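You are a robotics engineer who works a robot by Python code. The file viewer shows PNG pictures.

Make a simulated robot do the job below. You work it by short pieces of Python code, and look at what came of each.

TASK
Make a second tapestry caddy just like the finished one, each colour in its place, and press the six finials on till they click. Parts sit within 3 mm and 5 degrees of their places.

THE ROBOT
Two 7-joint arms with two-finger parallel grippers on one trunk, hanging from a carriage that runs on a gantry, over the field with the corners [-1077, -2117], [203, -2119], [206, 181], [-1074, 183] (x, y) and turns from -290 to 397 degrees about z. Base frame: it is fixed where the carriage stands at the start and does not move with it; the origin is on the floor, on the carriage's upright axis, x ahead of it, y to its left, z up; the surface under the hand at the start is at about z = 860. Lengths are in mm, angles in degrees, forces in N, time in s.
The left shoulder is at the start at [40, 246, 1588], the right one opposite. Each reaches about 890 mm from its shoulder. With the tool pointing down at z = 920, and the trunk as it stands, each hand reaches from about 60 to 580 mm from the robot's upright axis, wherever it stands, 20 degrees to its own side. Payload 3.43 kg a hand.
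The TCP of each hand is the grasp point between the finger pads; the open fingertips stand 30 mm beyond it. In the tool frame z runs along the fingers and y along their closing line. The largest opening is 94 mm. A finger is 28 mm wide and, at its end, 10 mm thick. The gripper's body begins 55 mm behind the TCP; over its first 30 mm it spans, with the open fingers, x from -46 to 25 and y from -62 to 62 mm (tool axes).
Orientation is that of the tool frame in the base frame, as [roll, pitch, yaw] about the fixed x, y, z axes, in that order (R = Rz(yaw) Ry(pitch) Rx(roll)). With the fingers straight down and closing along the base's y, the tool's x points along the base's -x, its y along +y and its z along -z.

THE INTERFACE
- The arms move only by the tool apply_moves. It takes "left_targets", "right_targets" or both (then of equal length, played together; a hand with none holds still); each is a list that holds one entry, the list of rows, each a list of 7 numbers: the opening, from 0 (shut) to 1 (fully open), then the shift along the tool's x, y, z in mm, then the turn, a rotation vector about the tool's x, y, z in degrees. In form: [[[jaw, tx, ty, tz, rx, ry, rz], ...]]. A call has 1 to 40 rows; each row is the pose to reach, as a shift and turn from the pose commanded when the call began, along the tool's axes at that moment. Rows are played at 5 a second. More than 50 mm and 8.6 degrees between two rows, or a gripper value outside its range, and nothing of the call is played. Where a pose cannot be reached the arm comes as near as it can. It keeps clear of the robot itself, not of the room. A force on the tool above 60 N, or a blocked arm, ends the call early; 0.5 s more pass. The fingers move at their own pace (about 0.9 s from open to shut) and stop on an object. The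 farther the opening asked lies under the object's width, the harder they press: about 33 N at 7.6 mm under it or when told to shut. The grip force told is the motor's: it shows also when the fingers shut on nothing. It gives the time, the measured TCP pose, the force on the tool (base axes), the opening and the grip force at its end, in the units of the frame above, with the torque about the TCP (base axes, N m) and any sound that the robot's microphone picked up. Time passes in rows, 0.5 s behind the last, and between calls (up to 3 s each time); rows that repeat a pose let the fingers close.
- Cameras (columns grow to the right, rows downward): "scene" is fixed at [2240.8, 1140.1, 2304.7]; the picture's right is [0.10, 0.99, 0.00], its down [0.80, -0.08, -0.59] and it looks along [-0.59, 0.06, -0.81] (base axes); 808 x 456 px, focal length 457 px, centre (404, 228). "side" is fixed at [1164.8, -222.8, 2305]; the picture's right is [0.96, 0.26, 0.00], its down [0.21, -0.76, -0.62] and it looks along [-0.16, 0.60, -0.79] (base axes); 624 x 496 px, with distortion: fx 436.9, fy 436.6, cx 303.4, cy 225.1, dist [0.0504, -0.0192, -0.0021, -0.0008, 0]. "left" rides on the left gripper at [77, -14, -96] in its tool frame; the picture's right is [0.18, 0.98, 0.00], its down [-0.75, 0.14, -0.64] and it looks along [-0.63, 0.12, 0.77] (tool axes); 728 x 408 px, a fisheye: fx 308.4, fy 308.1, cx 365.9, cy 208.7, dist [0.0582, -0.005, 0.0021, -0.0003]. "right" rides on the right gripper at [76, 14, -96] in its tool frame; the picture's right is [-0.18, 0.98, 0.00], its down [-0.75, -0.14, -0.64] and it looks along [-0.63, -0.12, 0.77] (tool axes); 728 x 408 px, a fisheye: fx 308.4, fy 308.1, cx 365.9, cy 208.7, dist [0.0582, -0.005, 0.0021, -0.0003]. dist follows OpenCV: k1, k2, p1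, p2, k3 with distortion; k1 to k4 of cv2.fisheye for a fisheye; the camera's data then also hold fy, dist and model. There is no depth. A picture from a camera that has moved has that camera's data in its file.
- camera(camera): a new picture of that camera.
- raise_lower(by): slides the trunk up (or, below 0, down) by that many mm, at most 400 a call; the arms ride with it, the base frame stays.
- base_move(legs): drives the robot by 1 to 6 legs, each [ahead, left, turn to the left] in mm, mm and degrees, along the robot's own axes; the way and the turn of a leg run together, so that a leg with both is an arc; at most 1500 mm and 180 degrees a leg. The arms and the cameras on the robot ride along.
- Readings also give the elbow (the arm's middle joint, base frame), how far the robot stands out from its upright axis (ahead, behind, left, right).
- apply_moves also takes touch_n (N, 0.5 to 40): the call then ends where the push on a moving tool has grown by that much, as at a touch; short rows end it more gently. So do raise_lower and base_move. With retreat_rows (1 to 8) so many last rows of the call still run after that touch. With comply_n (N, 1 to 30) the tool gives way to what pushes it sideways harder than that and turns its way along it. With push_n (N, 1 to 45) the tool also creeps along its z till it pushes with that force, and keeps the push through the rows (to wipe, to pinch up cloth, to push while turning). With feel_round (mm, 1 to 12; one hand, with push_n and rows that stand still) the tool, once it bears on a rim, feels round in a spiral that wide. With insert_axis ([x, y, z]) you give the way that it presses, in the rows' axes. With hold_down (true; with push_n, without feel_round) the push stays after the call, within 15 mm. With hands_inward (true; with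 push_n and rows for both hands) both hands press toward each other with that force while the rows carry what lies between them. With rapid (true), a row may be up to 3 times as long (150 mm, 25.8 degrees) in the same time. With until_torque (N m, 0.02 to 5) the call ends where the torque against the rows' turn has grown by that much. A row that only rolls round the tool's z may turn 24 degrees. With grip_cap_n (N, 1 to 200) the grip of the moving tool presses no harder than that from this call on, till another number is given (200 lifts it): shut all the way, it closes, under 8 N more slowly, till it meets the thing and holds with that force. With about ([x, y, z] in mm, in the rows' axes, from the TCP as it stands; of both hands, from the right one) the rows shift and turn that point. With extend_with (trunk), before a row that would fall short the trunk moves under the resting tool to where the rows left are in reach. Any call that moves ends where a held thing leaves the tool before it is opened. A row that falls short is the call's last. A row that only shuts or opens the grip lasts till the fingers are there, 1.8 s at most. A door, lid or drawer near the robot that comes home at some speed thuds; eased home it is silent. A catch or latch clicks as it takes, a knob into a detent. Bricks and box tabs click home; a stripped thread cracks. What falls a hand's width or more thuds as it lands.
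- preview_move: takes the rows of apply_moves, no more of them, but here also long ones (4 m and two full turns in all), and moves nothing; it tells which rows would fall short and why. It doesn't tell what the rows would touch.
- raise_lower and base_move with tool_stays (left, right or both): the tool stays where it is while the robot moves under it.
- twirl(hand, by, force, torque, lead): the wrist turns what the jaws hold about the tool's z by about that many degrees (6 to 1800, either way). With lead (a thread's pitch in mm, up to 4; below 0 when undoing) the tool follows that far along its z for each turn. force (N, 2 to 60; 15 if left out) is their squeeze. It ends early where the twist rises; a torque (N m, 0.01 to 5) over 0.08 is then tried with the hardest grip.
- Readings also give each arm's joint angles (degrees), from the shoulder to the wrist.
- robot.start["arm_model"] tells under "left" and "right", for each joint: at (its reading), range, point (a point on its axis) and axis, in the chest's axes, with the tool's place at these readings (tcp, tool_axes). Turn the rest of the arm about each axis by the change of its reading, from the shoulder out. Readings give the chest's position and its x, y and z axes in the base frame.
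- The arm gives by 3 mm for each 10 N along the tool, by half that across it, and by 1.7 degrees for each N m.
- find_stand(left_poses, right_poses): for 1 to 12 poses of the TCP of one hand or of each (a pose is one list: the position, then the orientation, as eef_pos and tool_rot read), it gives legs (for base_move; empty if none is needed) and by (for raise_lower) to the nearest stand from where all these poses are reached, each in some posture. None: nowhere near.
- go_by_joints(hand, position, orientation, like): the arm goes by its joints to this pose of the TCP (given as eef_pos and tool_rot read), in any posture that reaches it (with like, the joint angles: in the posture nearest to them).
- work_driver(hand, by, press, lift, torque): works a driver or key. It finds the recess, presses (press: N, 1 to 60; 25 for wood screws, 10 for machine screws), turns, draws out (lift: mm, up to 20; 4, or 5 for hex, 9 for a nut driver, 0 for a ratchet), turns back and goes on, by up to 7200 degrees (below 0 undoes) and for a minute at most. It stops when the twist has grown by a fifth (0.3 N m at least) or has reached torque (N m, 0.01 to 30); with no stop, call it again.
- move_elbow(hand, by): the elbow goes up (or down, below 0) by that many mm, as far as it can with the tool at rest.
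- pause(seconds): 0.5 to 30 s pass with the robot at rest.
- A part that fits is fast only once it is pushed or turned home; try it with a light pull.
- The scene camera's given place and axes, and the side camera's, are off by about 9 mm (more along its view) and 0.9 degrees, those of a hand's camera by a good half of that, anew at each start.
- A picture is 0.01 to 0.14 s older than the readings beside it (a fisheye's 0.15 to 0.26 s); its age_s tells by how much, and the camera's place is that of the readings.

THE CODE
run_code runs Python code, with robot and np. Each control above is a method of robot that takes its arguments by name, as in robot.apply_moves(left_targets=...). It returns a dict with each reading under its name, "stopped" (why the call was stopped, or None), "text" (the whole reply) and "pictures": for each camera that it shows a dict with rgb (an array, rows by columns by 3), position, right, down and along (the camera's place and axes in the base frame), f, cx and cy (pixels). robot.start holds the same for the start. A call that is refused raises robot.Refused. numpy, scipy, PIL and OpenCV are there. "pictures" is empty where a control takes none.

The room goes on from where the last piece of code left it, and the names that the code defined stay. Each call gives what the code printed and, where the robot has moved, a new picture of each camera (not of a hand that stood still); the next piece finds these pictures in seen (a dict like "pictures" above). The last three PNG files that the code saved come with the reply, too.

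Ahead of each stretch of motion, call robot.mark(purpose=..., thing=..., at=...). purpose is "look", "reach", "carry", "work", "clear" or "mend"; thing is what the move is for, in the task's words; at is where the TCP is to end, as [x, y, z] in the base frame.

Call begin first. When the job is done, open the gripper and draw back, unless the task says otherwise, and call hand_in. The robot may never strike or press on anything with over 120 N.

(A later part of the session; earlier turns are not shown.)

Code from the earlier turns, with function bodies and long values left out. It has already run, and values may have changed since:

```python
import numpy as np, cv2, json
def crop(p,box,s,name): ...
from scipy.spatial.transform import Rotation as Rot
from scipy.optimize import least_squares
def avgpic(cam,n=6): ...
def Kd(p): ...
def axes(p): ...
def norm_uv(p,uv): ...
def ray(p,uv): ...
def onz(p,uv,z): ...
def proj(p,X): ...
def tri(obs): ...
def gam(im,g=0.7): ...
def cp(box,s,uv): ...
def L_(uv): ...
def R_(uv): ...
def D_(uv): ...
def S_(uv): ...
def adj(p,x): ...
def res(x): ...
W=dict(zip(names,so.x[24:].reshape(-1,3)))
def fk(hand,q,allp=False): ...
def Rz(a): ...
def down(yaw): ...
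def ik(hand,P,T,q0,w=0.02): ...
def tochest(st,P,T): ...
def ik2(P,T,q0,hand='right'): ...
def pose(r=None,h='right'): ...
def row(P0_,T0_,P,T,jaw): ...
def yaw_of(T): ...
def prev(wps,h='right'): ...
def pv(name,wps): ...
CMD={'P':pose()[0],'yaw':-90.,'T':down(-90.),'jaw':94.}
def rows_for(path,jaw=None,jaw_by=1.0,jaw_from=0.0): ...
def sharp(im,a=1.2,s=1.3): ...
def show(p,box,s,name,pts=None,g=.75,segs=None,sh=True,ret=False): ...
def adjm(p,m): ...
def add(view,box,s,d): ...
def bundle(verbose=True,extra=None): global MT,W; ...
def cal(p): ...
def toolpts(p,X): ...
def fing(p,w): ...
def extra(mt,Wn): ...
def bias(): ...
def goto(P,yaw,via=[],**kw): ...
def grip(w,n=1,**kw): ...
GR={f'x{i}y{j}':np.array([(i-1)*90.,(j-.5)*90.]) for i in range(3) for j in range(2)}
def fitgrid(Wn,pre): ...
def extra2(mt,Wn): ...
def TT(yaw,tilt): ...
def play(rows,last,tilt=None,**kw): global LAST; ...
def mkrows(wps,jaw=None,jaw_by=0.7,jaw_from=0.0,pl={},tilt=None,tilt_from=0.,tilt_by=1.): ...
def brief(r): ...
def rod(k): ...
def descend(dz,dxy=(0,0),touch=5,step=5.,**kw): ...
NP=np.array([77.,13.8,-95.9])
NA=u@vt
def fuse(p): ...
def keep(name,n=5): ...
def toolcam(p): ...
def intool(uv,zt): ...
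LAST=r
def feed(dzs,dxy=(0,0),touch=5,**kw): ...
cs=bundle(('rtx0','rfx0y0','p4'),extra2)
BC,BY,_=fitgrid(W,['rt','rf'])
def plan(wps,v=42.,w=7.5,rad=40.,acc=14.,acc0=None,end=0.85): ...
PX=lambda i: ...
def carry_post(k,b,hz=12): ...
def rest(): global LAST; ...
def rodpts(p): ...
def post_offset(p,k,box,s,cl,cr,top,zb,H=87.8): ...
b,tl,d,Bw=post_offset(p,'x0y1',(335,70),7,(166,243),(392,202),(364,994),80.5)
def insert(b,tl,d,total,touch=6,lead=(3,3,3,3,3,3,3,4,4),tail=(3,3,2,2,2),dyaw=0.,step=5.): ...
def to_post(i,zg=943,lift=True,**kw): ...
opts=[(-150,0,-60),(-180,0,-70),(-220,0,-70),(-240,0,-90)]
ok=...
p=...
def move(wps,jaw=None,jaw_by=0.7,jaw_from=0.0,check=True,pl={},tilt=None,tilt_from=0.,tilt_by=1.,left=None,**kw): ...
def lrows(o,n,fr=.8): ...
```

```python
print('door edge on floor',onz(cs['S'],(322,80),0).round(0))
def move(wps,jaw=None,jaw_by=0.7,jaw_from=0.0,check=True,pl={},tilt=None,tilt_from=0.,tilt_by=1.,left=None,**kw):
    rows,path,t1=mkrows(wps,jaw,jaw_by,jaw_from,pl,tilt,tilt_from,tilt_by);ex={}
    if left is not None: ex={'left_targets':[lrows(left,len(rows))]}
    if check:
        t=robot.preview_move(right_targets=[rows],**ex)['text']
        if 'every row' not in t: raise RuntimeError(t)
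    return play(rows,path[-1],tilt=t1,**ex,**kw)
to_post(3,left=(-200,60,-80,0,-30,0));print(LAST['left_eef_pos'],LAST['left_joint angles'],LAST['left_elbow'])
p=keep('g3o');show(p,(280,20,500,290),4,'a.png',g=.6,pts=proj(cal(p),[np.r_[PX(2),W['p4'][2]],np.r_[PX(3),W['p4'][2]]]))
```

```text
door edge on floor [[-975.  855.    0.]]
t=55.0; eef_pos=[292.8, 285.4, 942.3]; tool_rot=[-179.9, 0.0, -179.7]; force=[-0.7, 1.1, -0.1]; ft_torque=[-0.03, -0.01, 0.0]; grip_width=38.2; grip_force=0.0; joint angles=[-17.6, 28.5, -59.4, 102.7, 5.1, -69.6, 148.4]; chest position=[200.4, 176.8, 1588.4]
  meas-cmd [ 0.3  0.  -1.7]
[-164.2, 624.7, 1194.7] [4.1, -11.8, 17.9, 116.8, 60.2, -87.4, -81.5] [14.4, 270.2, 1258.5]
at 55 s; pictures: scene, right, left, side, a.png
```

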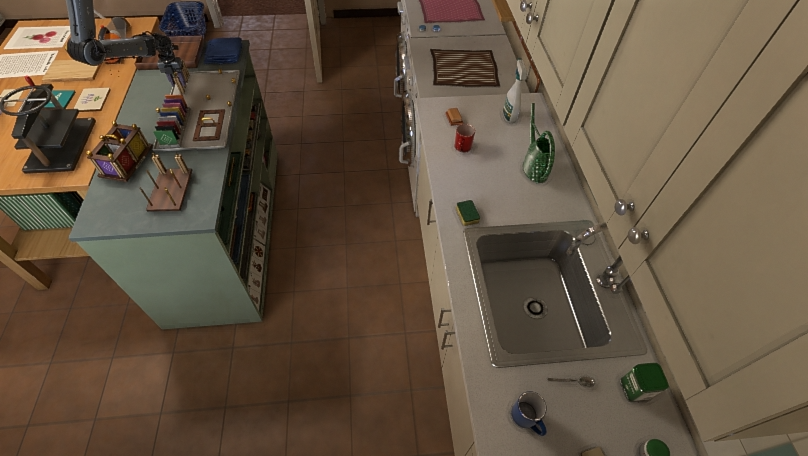

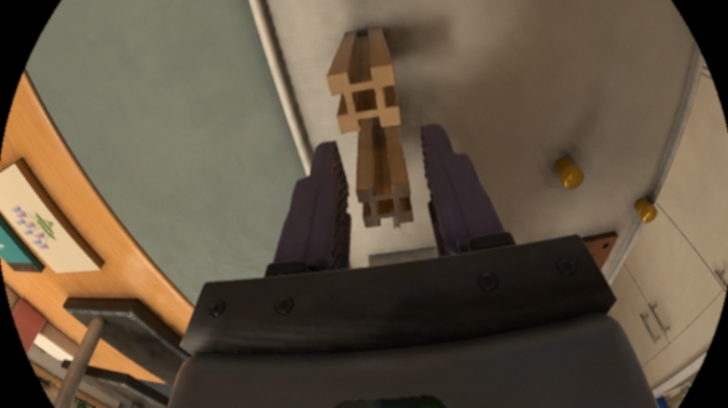

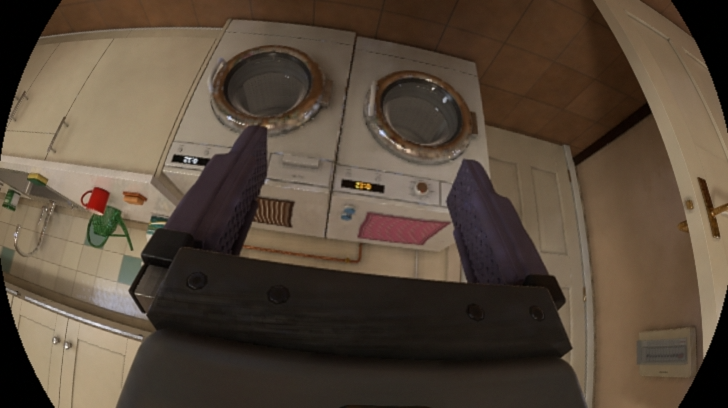

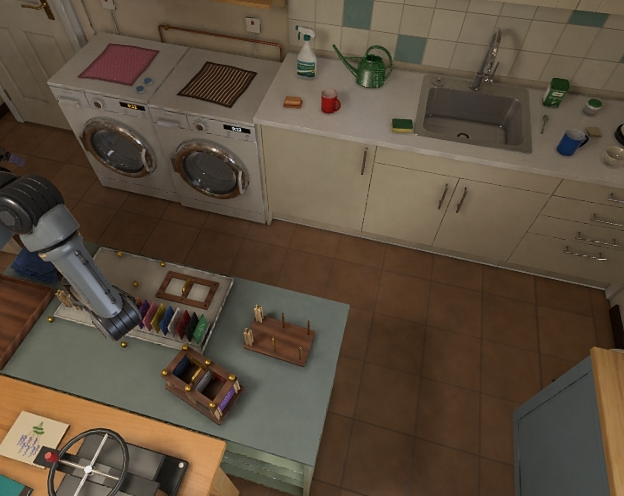

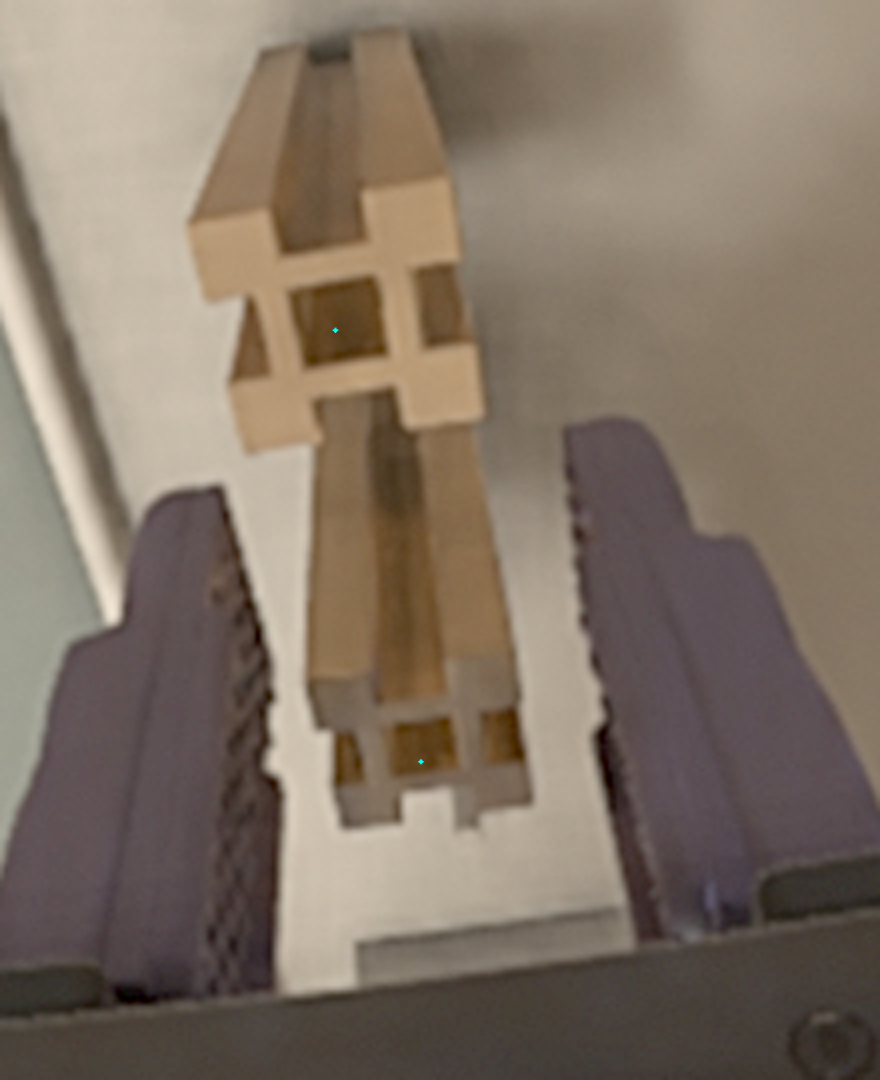

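```python
def fetch_to(k,nm):
    global b,p
    grip(0,2)
    zg=pose()[0][2];b=np.array([0.3,-0.3,zg-863.0]);print(b)
    carry_post(k,b);rest()
    p=keep(nm,8)
    show(p,(335,70,435,235),7,'a.png',g=.6,pts=rodpts(p))
    show(p,(220,0,540,260),4,'b.png',g=.6,pts=rodpts(p))
fetch_to('x1y0','c5')
```

```text
t=55.9; eef_pos=[292.8, 285.4, 942.2]; tool_rot=[-179.9, 0.0, -179.7]; force=[0.5, -0.2, 0.1]; ft_torque=[0.01, -0.02, 0.0]; grip_width=23.0; grip_force=33.0; joint angles=[-17.6, 28.5, -59.4, 102.7, 5.1, -69.6, 148.4]; chest position=[200.5, 176.7, 1588.4]
  meas-cmd [ 0.3  0.  -1.8]
[ 0.3 -0.3 79.2]
t=62.0; eef_pos=[928.9, 308.0, 1074.4]; tool_rot=[179.8, 0.0, 177.4]; force=[-0.4, -0.1, 0.2]; ft_torque=[-0.02, 0.07, 0.01]; grip_width=23.0; grip_force=32.9; joint angles=[3.9, 18.0, 73.2, 74.7, 28.1, -93.3, -9.6]; chest position=[200.4, 176.7, 1588.4]
  meas-cmd [ 0.5  0.4 -3. ]
at 62 s; pictures: scene, right, side, a.png, b.png
```

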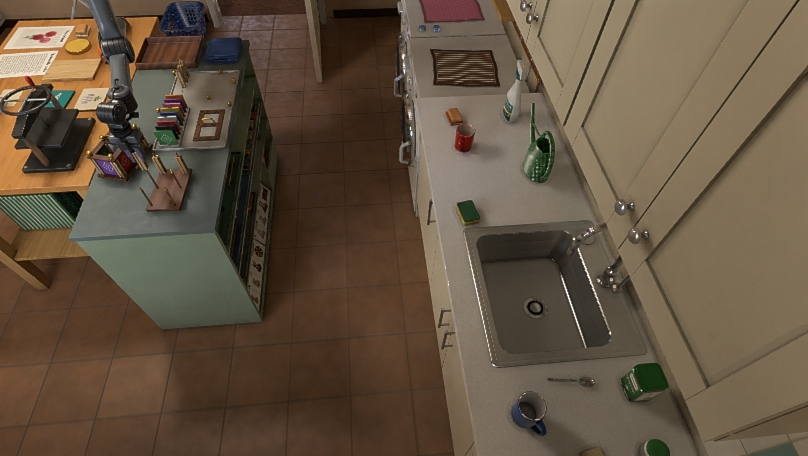

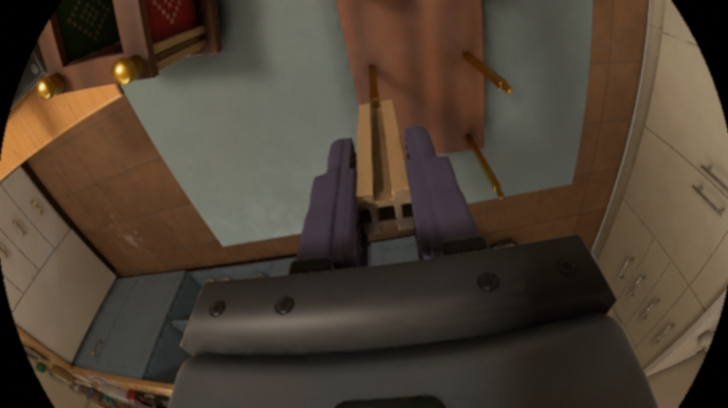

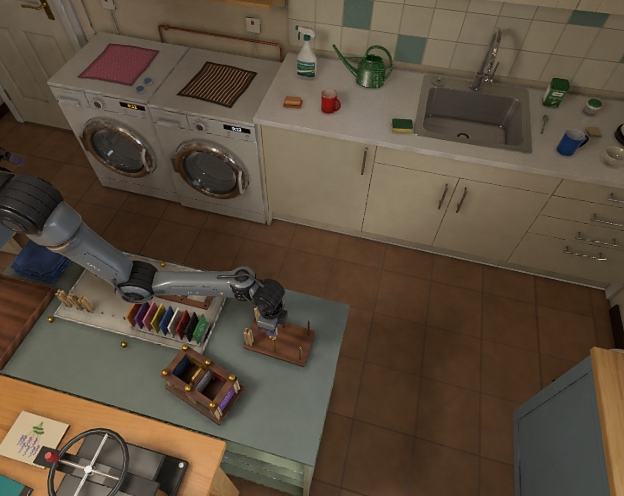

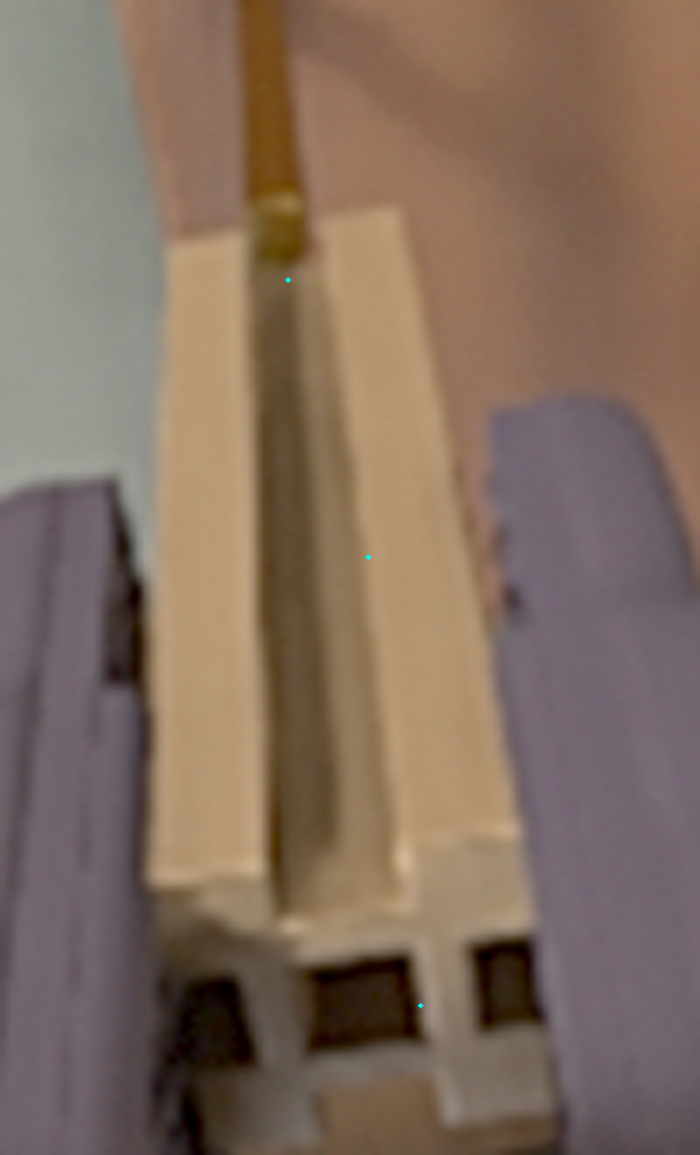

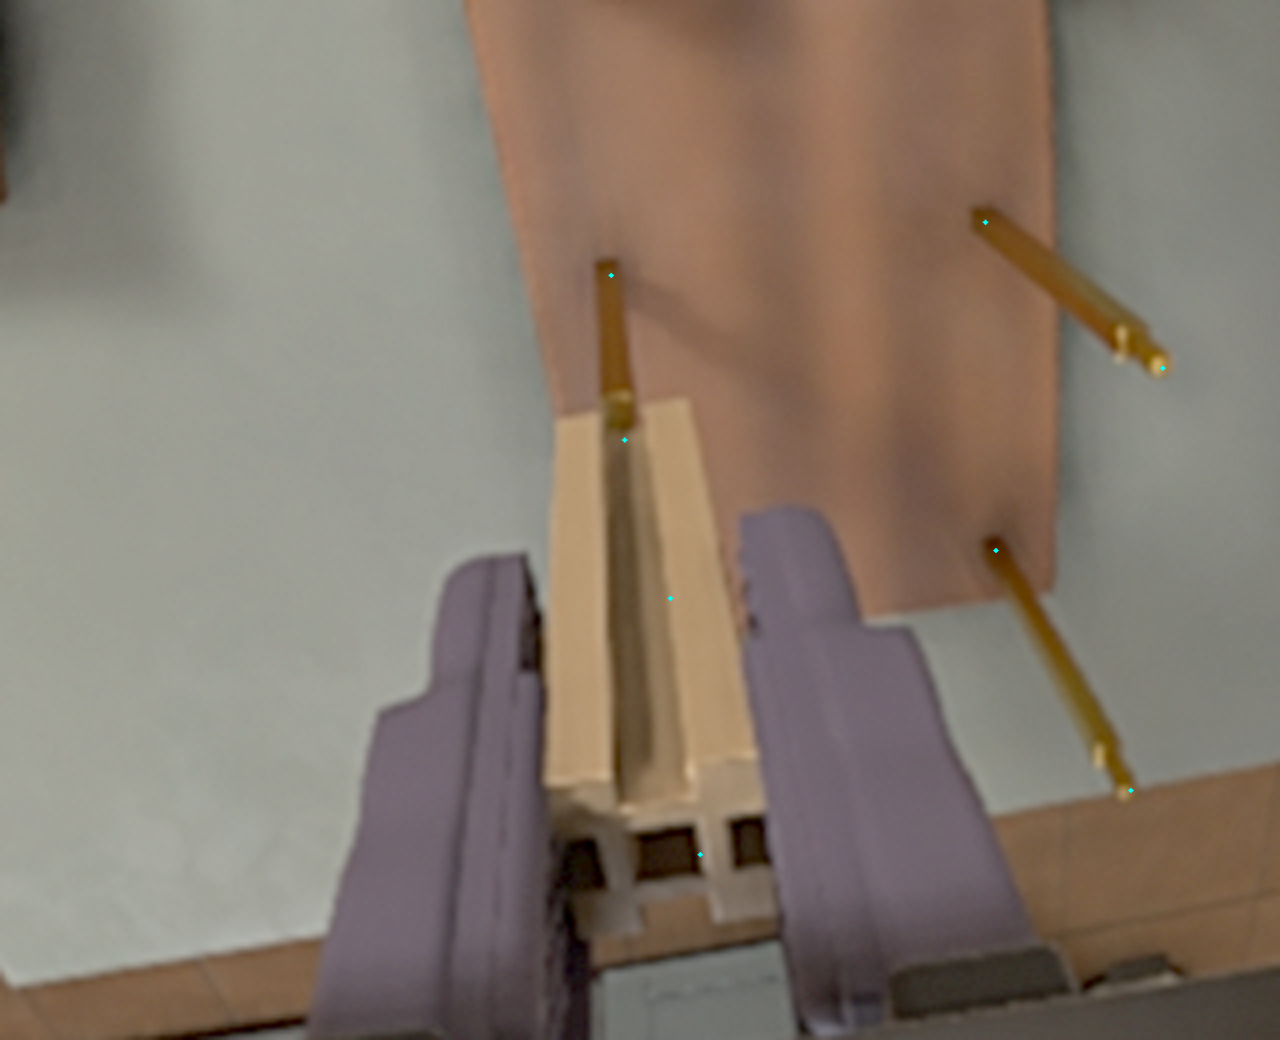

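```python
def localize(p,obs,sb=1.0,sy=0.3,quiet=False):
    global BC,BY
    Z={'f':877.7,'t':983.6,'s':971.5}
    def mk(x):
        q=dict(p);dR=Rot.from_rotvec(np.radians(x[3:6])).as_matrix();q['T']=dR@p['T'];q['P']=p['P']+x[:3]
        q['position']=q['P']+q['T']@NP;q['right'],q['down'],q['along']=NA@q['T'].T;return q
    def f(x):
        q=cal(mk(x));Rm=Rz(BY+x[8])[:2,:2]
        X=[np.r_[BC+x[6:8]+Rm@GR[k[1:]],Z[k[0]]] for k,uv in obs]
        return np.r_[((proj(q,X)-np.array([uv for k,uv in obs]))/.4).ravel(),x[:3]/.25,x[3:6]/.06,x[6:8]/sb,x[8]/sy]
    s=least_squares(f,np.zeros(9),loss='soft_l1');BC=BC+s.x[6:8];BY=BY+s.x[8]
    print('pose fix',s.x[:6].round(2),'base shift',s.x[6:].round(2),'->',BC.round(1),round(BY,2),'resid px',(s.fun[:2*len(obs)]*.4).round(1))
    return mk(s.x)
def ob(box,s,d): return [(k,cp(box,s,uv)) for k,uv in d.items()]
q=localize(p,ob((220,0),4,{'fx1y0':(608,271),'fx1y1':(984,219),'tx1y1':(1157,363),'fx2y1':(995,548),'tx2y1':(1125,789)}))
b,tl,d,Bw=post_offset(q,'x1y0',(335,70),7,(171,245),(399,206),(366,1002),79.5)
print(prev([(928,307,953,177.4)]))
```

```text
pose fix [ 0.04  0.03  0.05 -0.03  0.    0.  ] base shift [-0.85 -0.62 -0.12] -> [929.2 351.7] -2.64 resid px [-0.1  0.1 -0.4 -0.   0.6  0.2 -0.6 -0.   0.5 -0.2]
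edge [[10.2, -9.9, 79.5], [10.2, 9.8, 79.5]] top [-1.1  0.3 -8.3] bottom [ 0.2 -0.  79.5] tilt needed [-0.22 -0.87  0.  ] world axis [-0.83 -0.06] bottom world [928.4 308.4 995.3] to rod [-1.3  -1.65]
every row is in reach
at 62 s; pictures: scene, side
```

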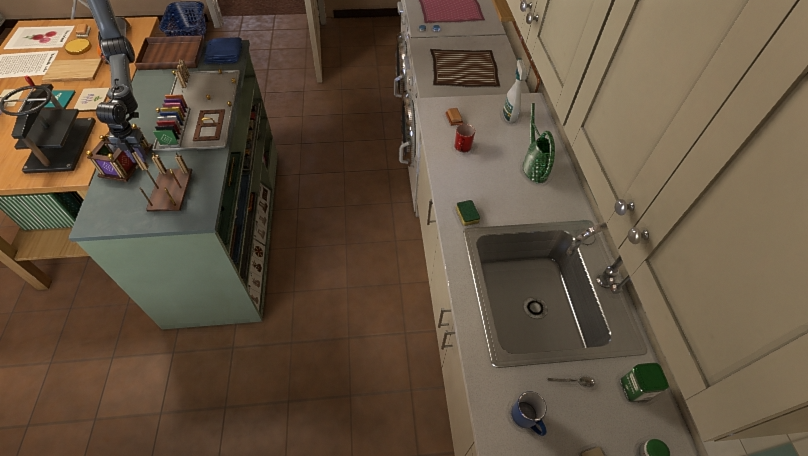

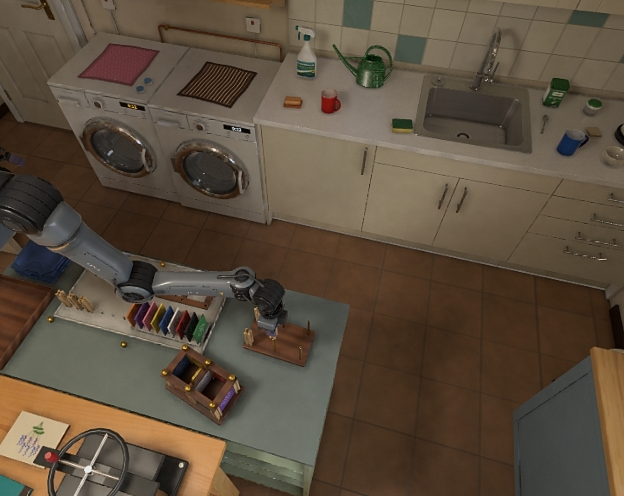

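```python
e=insert(b,[-0.1,-0.7,0],d,Bw[2]-877.7+4,lead=(1.5,2,3,3,3,3,3,3,4,4))
p=keep('i5');show(p,(250,0,650,290),3,'a.png',g=.6,pts=rodpts(p))
```

```text
t=69.6; eef_pos=[928.6, 307.0, 956.7]; tool_rot=[179.9, 0.5, 177.5]; force=[2.7, 0.0, 0.5]; ft_torque=[-0.02, 0.03, 0.04]; grip_width=23.0; grip_force=32.9; joint angles=[9.9, 21.3, 81.8, 49.4, 20.4, -70.2, -9.1]; chest position=[200.7, 176.7, 1588.4]
  >> stopped in row 32 (right hand): the force on the tool changed by as much as was asked; the commanded pose now lies on the row's line, as far along as the tool got ["stopped in row 32 (right hand): the force on the tool changed by as much as was asked; the commanded pose now lies on the row's line, as far along as the tool got"]
  (command reset to the measured place; was off by [2.5 1.1 0.9] )
lower end now [929.1 307.1 877.2]
at 70 s; pictures: scene, right, side, a.png
```

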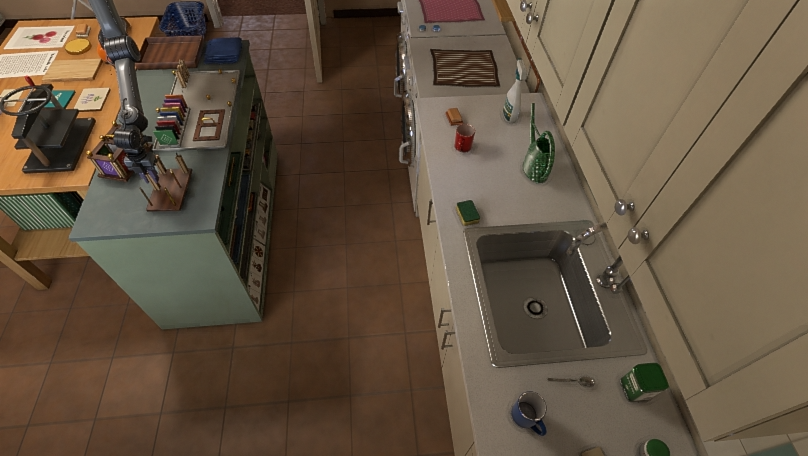

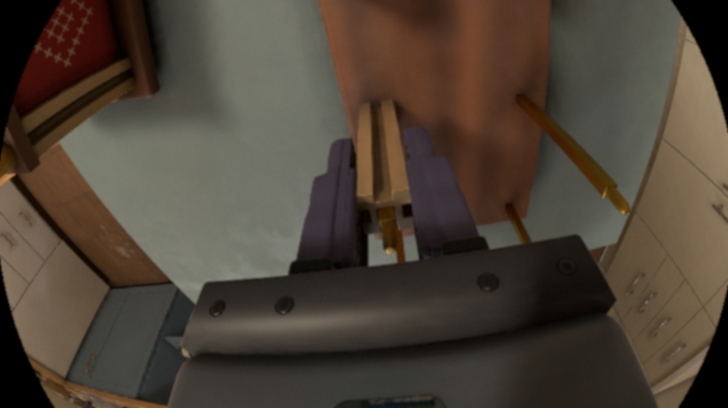

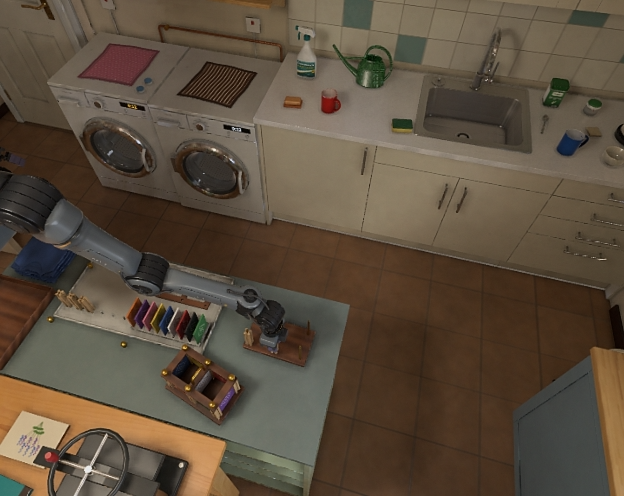

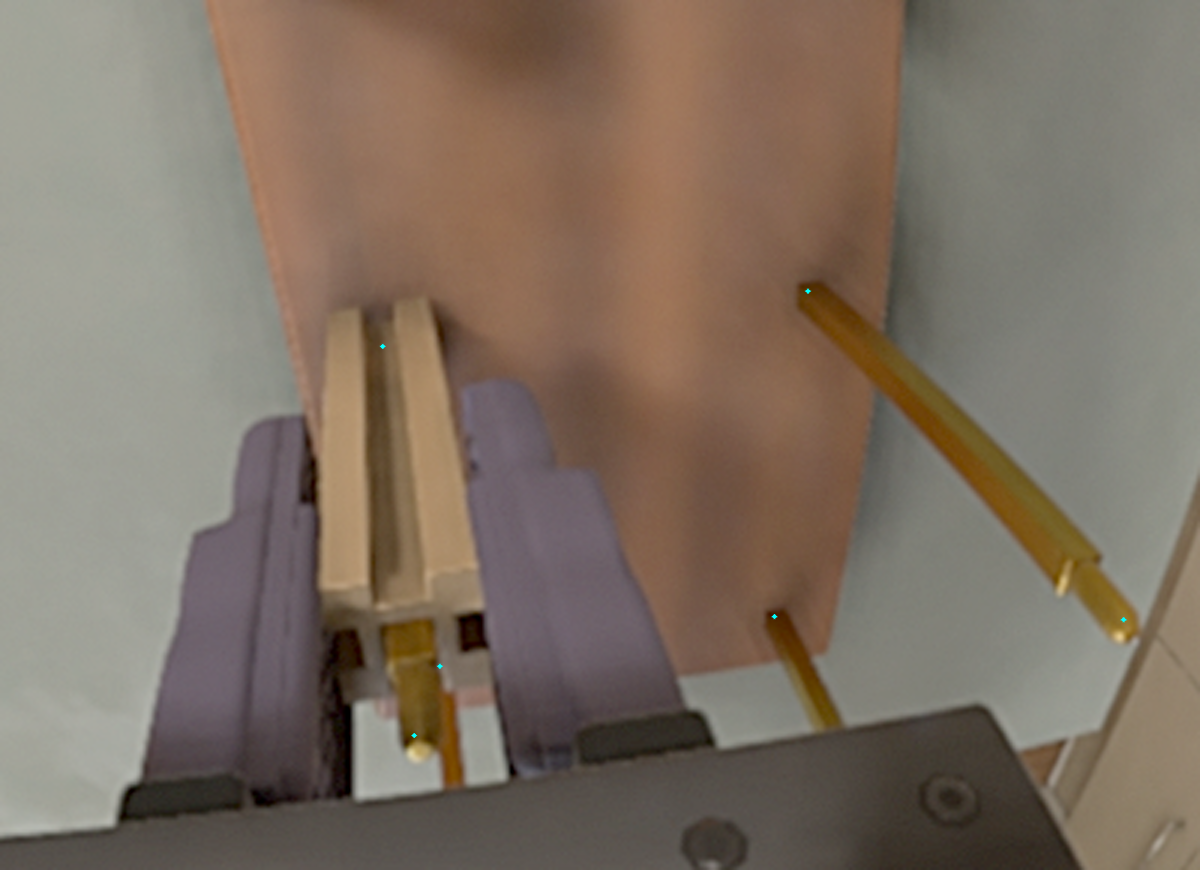

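```python
BC=BC+[0.8,0.2]
robot.mark(purpose="clear",thing="post on its rod",at=[928,307,1045])
grip(38)
to_post(2)
p=keep('g2o');show(p,(280,20,500,290),2,'c.png',g=.6,pts=proj(cal(p),[np.r_[PX(2),W['p4'][2]],np.r_[PX(1),W['p4'][2]]]))
fetch_to('x1y1','c6')
```

```text
t=70.4; eef_pos=[926.5, 305.3, 956.1]; tool_rot=[179.9, 0.5, 177.5]; force=[0.7, -0.3, 0.2]; ft_torque=[-0.02, 0.02, 0.02]; grip_width=38.1; grip_force=0.0; joint angles=[9.8, 21.1, 81.9, 49.7, 20.4, -70.3, -9.2]; chest position=[200.5, 176.7, 1588.4]
  meas-cmd [ 0.4 -0.6 -0.6]
t=77.4; eef_pos=[251.1, 284.5, 943.7]; tool_rot=[-180.0, -0.1, -179.7]; force=[-0.5, -0.1, 0.3]; ft_torque=[0.03, 0.04, -0.04]; grip_width=38.1; grip_force=0.1; joint angles=[-13.8, 23.6, -65.4, 99.3, 10.3, -71.9, 147.5]; chest position=[200.5, 176.7, 1588.0]
  meas-cmd [ 1.6 -0.9 -0.3]
t=78.5; eef_pos=[250.8, 284.6, 943.8]; tool_rot=[-180.0, -0.1, -179.7]; force=[-0.4, 0.5, 0.1]; ft_torque=[0.0, 0.01, -0.02]; grip_width=23.1; grip_force=33.1; joint angles=[-13.8, 23.6, -65.4, 99.4, 10.4, -72.0, 147.5]; chest position=[201.2, 175.8, 1588.0]
  meas-cmd [ 1.3 -0.8 -0.2]
[ 0.3 -0.3 80.8]
t=84.7; eef_pos=[931.6, 396.4, 1078.9]; tool_rot=[-179.9, 0.0, 177.5]; force=[1.6, 0.7, -0.5]; ft_torque=[0.02, 0.01, 0.04]; grip_width=23.1; grip_force=32.7; joint angles=[9.5, 21.5, 63.4, 68.2, 24.8, -91.8, 2.3]; chest position=[201.1, 175.9, 1588.4]
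  meas-cmd [-0.8 -0.7 -0.1]
at 85 s; pictures: scene, right, side, c.png, a.png, b.png
```

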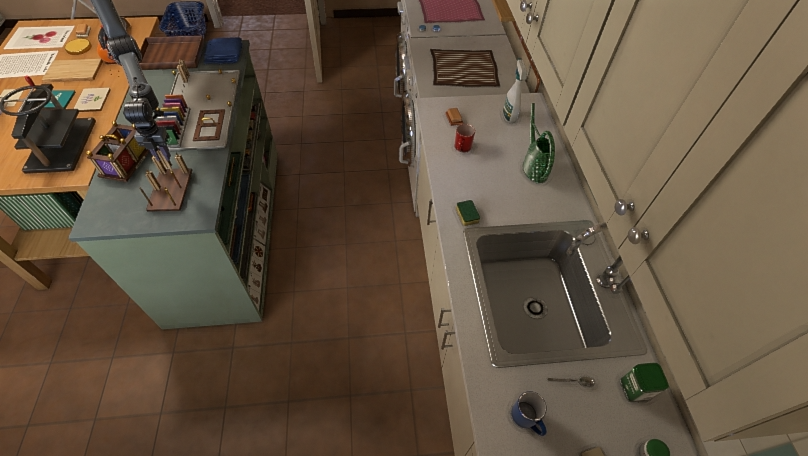

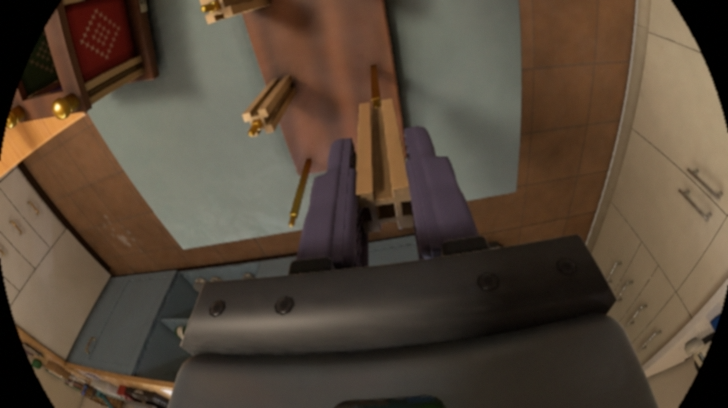

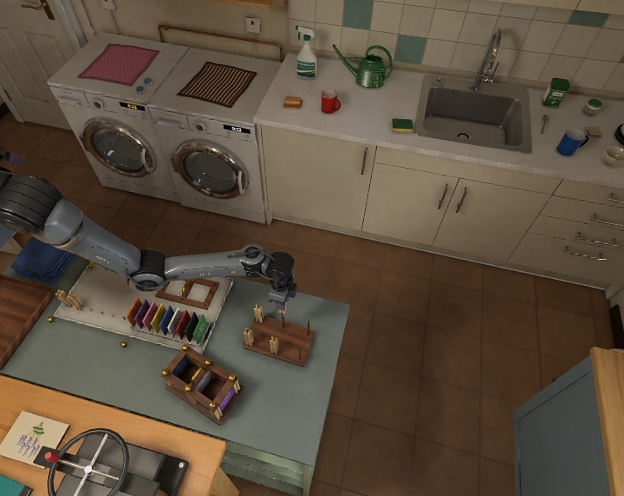

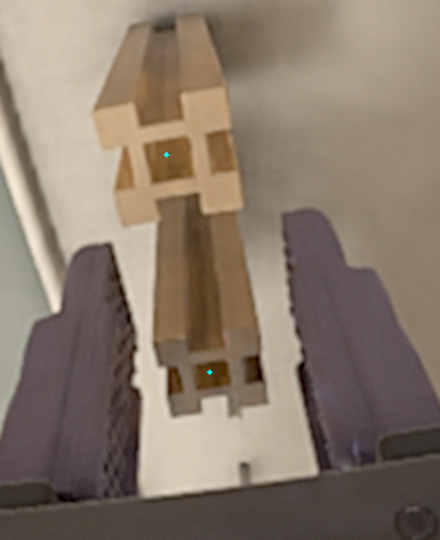

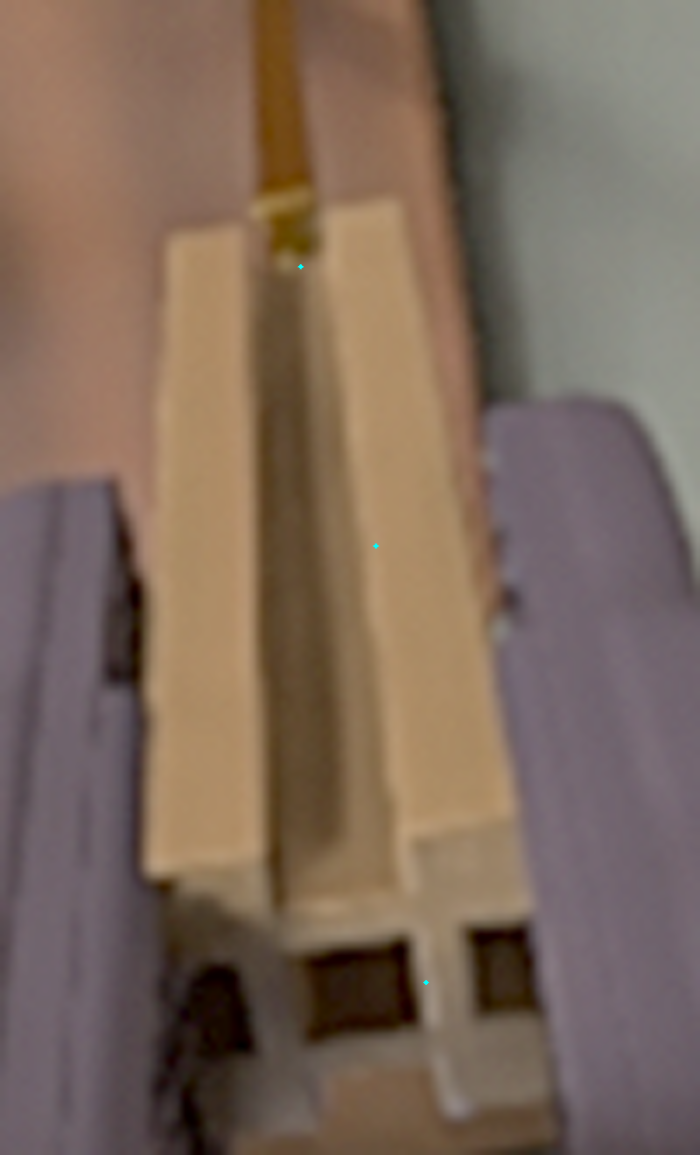

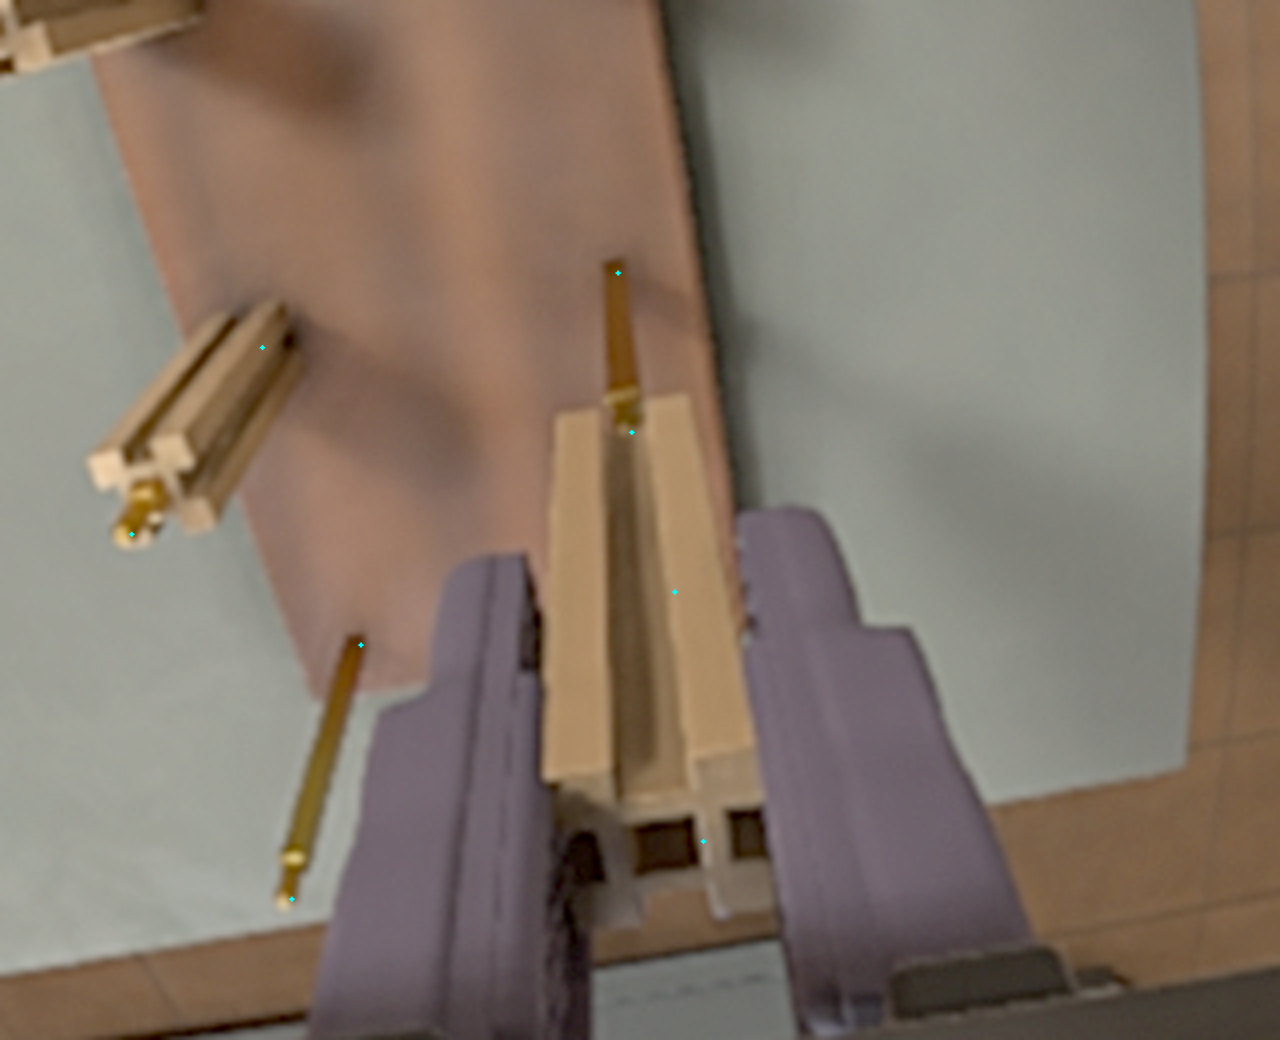

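```python
q=localize(p,ob((220,0),4,{'fx1y1':(614,271),'tx1y0':(127,533),'fx2y0':(356,645),'tx2y0':(286,898)}))
b,tl,d,Bw=post_offset(q,'x1y1',(335,70),7,(169,238),(397,201),(363,990),80.8)
def trunk(by,**kw):
    global LAST
    P0_=pose()[0];z0=LAST['chest position'][2]
    r=robot.raise_lower(by=float(by),**kw);LAST=r;brief(r)
    CMD['P']=CMD['P']+[0,0,r['chest position'][2]-z0];print('  meas-cmd',(pose()[0]-CMD['P']).round(1));return r
e=insert(b,np.r_[tl[:2]*.8,0],d,70,lead=(1.5,2,3,3,3,3,3,3,4,4),tail=())
if not LAST['stopped']:
    trunk(-(e[2]-877.7+3),touch_n=5);P,T=pose();print('lower end',(P+T@b).round(1))
p=keep('i6');show(p,(130,0,530,290),3,'a.png',g=.6,pts=rodpts(p))
```

```text
pose fix [ 0.02  0.04  0.01  0.01 -0.    0.  ] base shift [-0.39 -0.7  -0.1 ] -> [929.6 351.2] -2.75 resid px [ 0.1  0.2 -0.2 -0.   0.2 -0.3  0.1  0.1]
edge [[10.4, -10.0, 80.8], [10.2, 9.7, 80.8]] top [-1.4  0.2 -7. ] bottom [ 0.3 -0.2 80.8] tilt needed [-0.22 -1.08  0.  ] world axis [-1.11 -0.24] bottom world [931.3 396.7 999.1] to rod [ 0.41 -0.6 ]
t=89.4; eef_pos=[930.1, 396.2, 1010.8]; tool_rot=[179.6, 1.0, 177.5]; force=[0.5, -0.5, 1.2]; ft_torque=[0.01, 0.01, 0.0]; grip_width=23.1; grip_force=32.6; joint angles=[12.9, 21.6, 68.1, 55.2, 21.2, -78.1, 2.0]; chest position=[201.4, 175.8, 1588.4]
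  meas-cmd [-1.4 -0.1  1.8]
lower end now [931.2 396.6 930. ]
t=93.3; eef_pos=[933.5, 396.3, 957.0]; tool_rot=[179.7, 0.9, 177.5]; force=[3.5, -0.2, -0.7]; ft_torque=[-0.04, 0.03, -0.01]; grip_width=23.1; grip_force=33.2; joint angles=[12.9, 21.7, 68.0, 55.1, 21.2, -78.3, 2.0]; chest position=[200.1, 176.2, 1536.0]
  >> the force on the tool changed by as much as was asked; the commanded pose is now the measured one ['stopped: the force on the tool changed by as much as was asked; the commanded pose is now the measured one']
  meas-cmd [ 2.  -0.   0.4]
lower end [934.5 396.5 876.2]
at 93 s; pictures: scene, right, left, side, a.png
```

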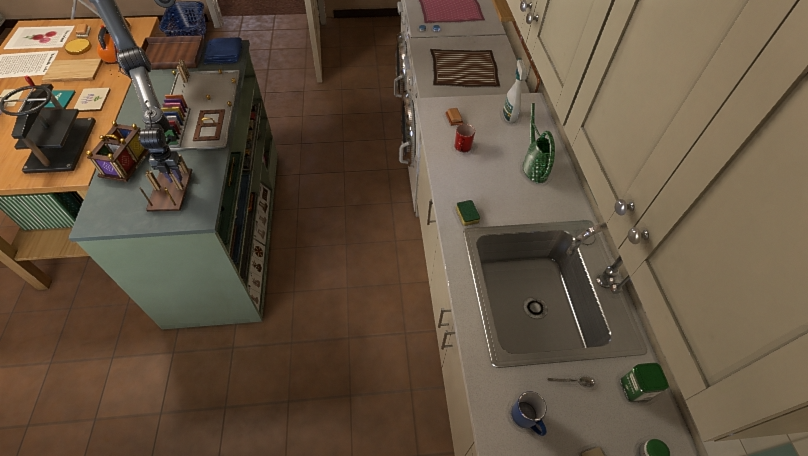

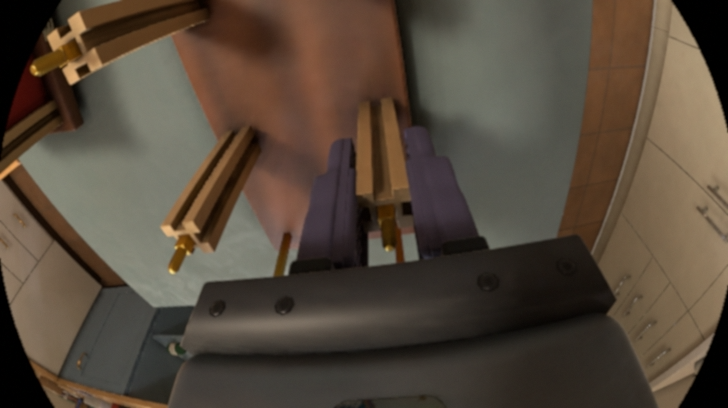

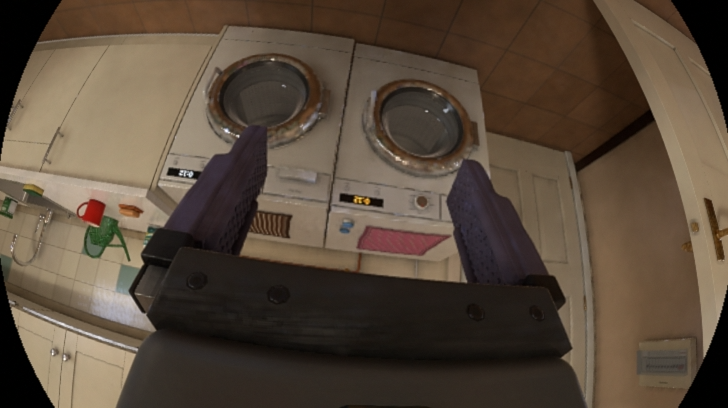

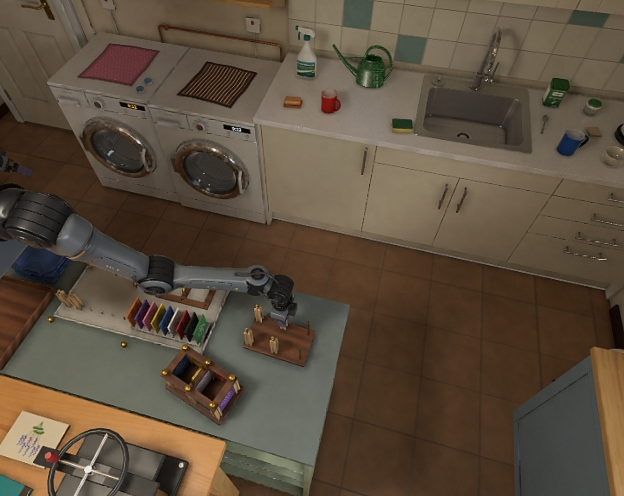

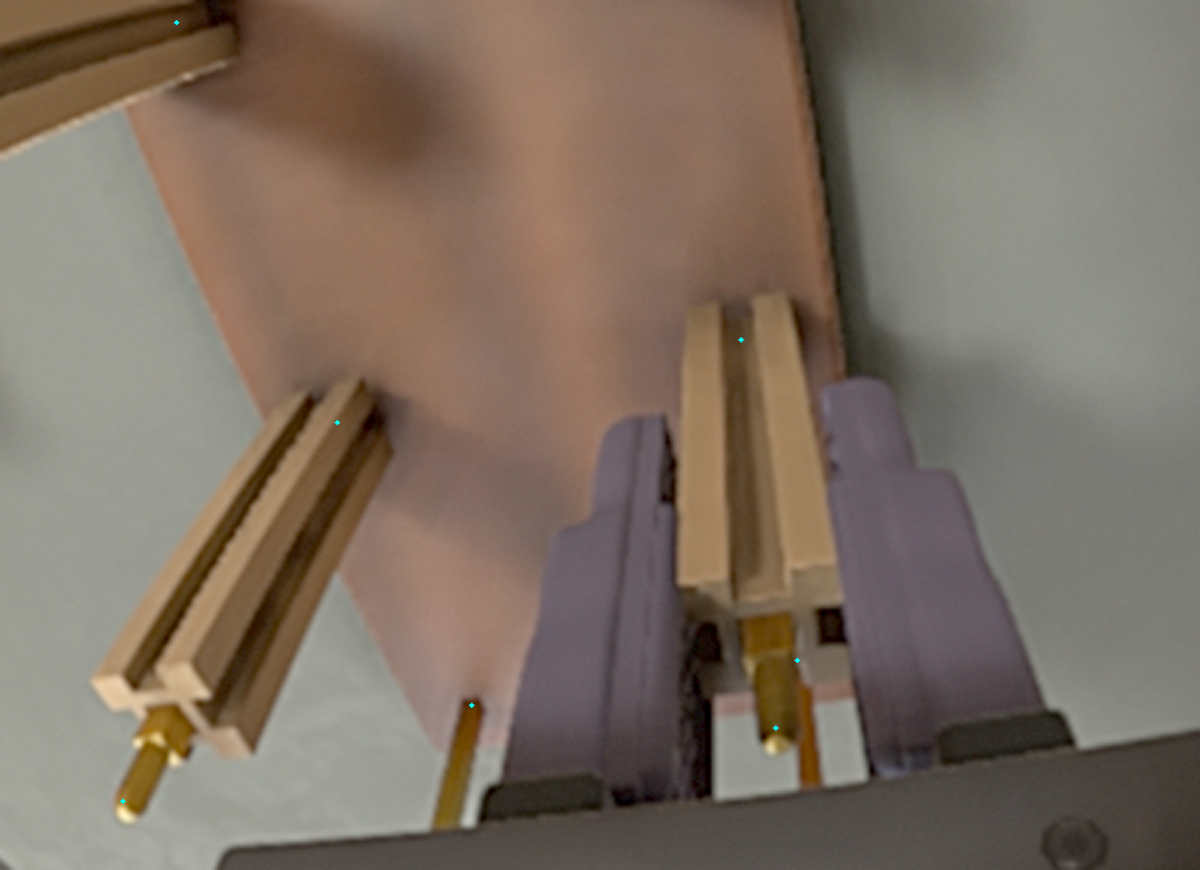

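```python
def sync(p=None):
    P,T=(p['P'],p['T']) if p else pose()
    yw=CMD['yaw']+(yaw_of(T)-CMD['yaw']+180)%360-180
    CMD['P']=P.copy();CMD['yaw']=yw;CMD['tilt']=np.degrees(Rot.from_matrix(down(yw).T@T).as_rotvec());CMD['T']=T.copy()
sync(p)
robot.mark(purpose="clear",thing="post on its rod",at=[933,396,1045])
grip(38)
to_post(1)
p=keep('g1o');show(p,(280,20,500,290),2,'c.png',g=.6,pts=proj(cal(p),[np.r_[PX(0),W['p4'][2]],np.r_[PX(1),W['p4'][2]]]))
```

```text
t=94.0; eef_pos=[933.1, 396.4, 956.8]; tool_rot=[179.7, 0.8, 177.5]; force=[0.0, -1.2, -0.2]; ft_torque=[0.01, -0.02, 0.01]; grip_width=38.2; grip_force=0.1; joint angles=[13.0, 21.8, 68.0, 55.1, 21.2, -78.3, 2.0]; chest position=[199.7, 176.2, 1536.0]
  meas-cmd [-0.4  0.4 -0.5]
t=99.0; eef_pos=[204.6, 285.6, 944.2]; tool_rot=[-179.9, -0.1, -180.0]; force=[-0.5, -0.9, 0.6]; ft_torque=[0.01, 0.0, 0.03]; grip_width=38.2; grip_force=0.0; joint angles=[-9.9, 18.7, -75.6, 103.8, 36.7, -81.7, 130.0]; chest position=[199.8, 176.2, 1536.0]
  meas-cmd [-1.9  0.2  0.2]
at 99 s; pictures: scene, right, side, c.png
```

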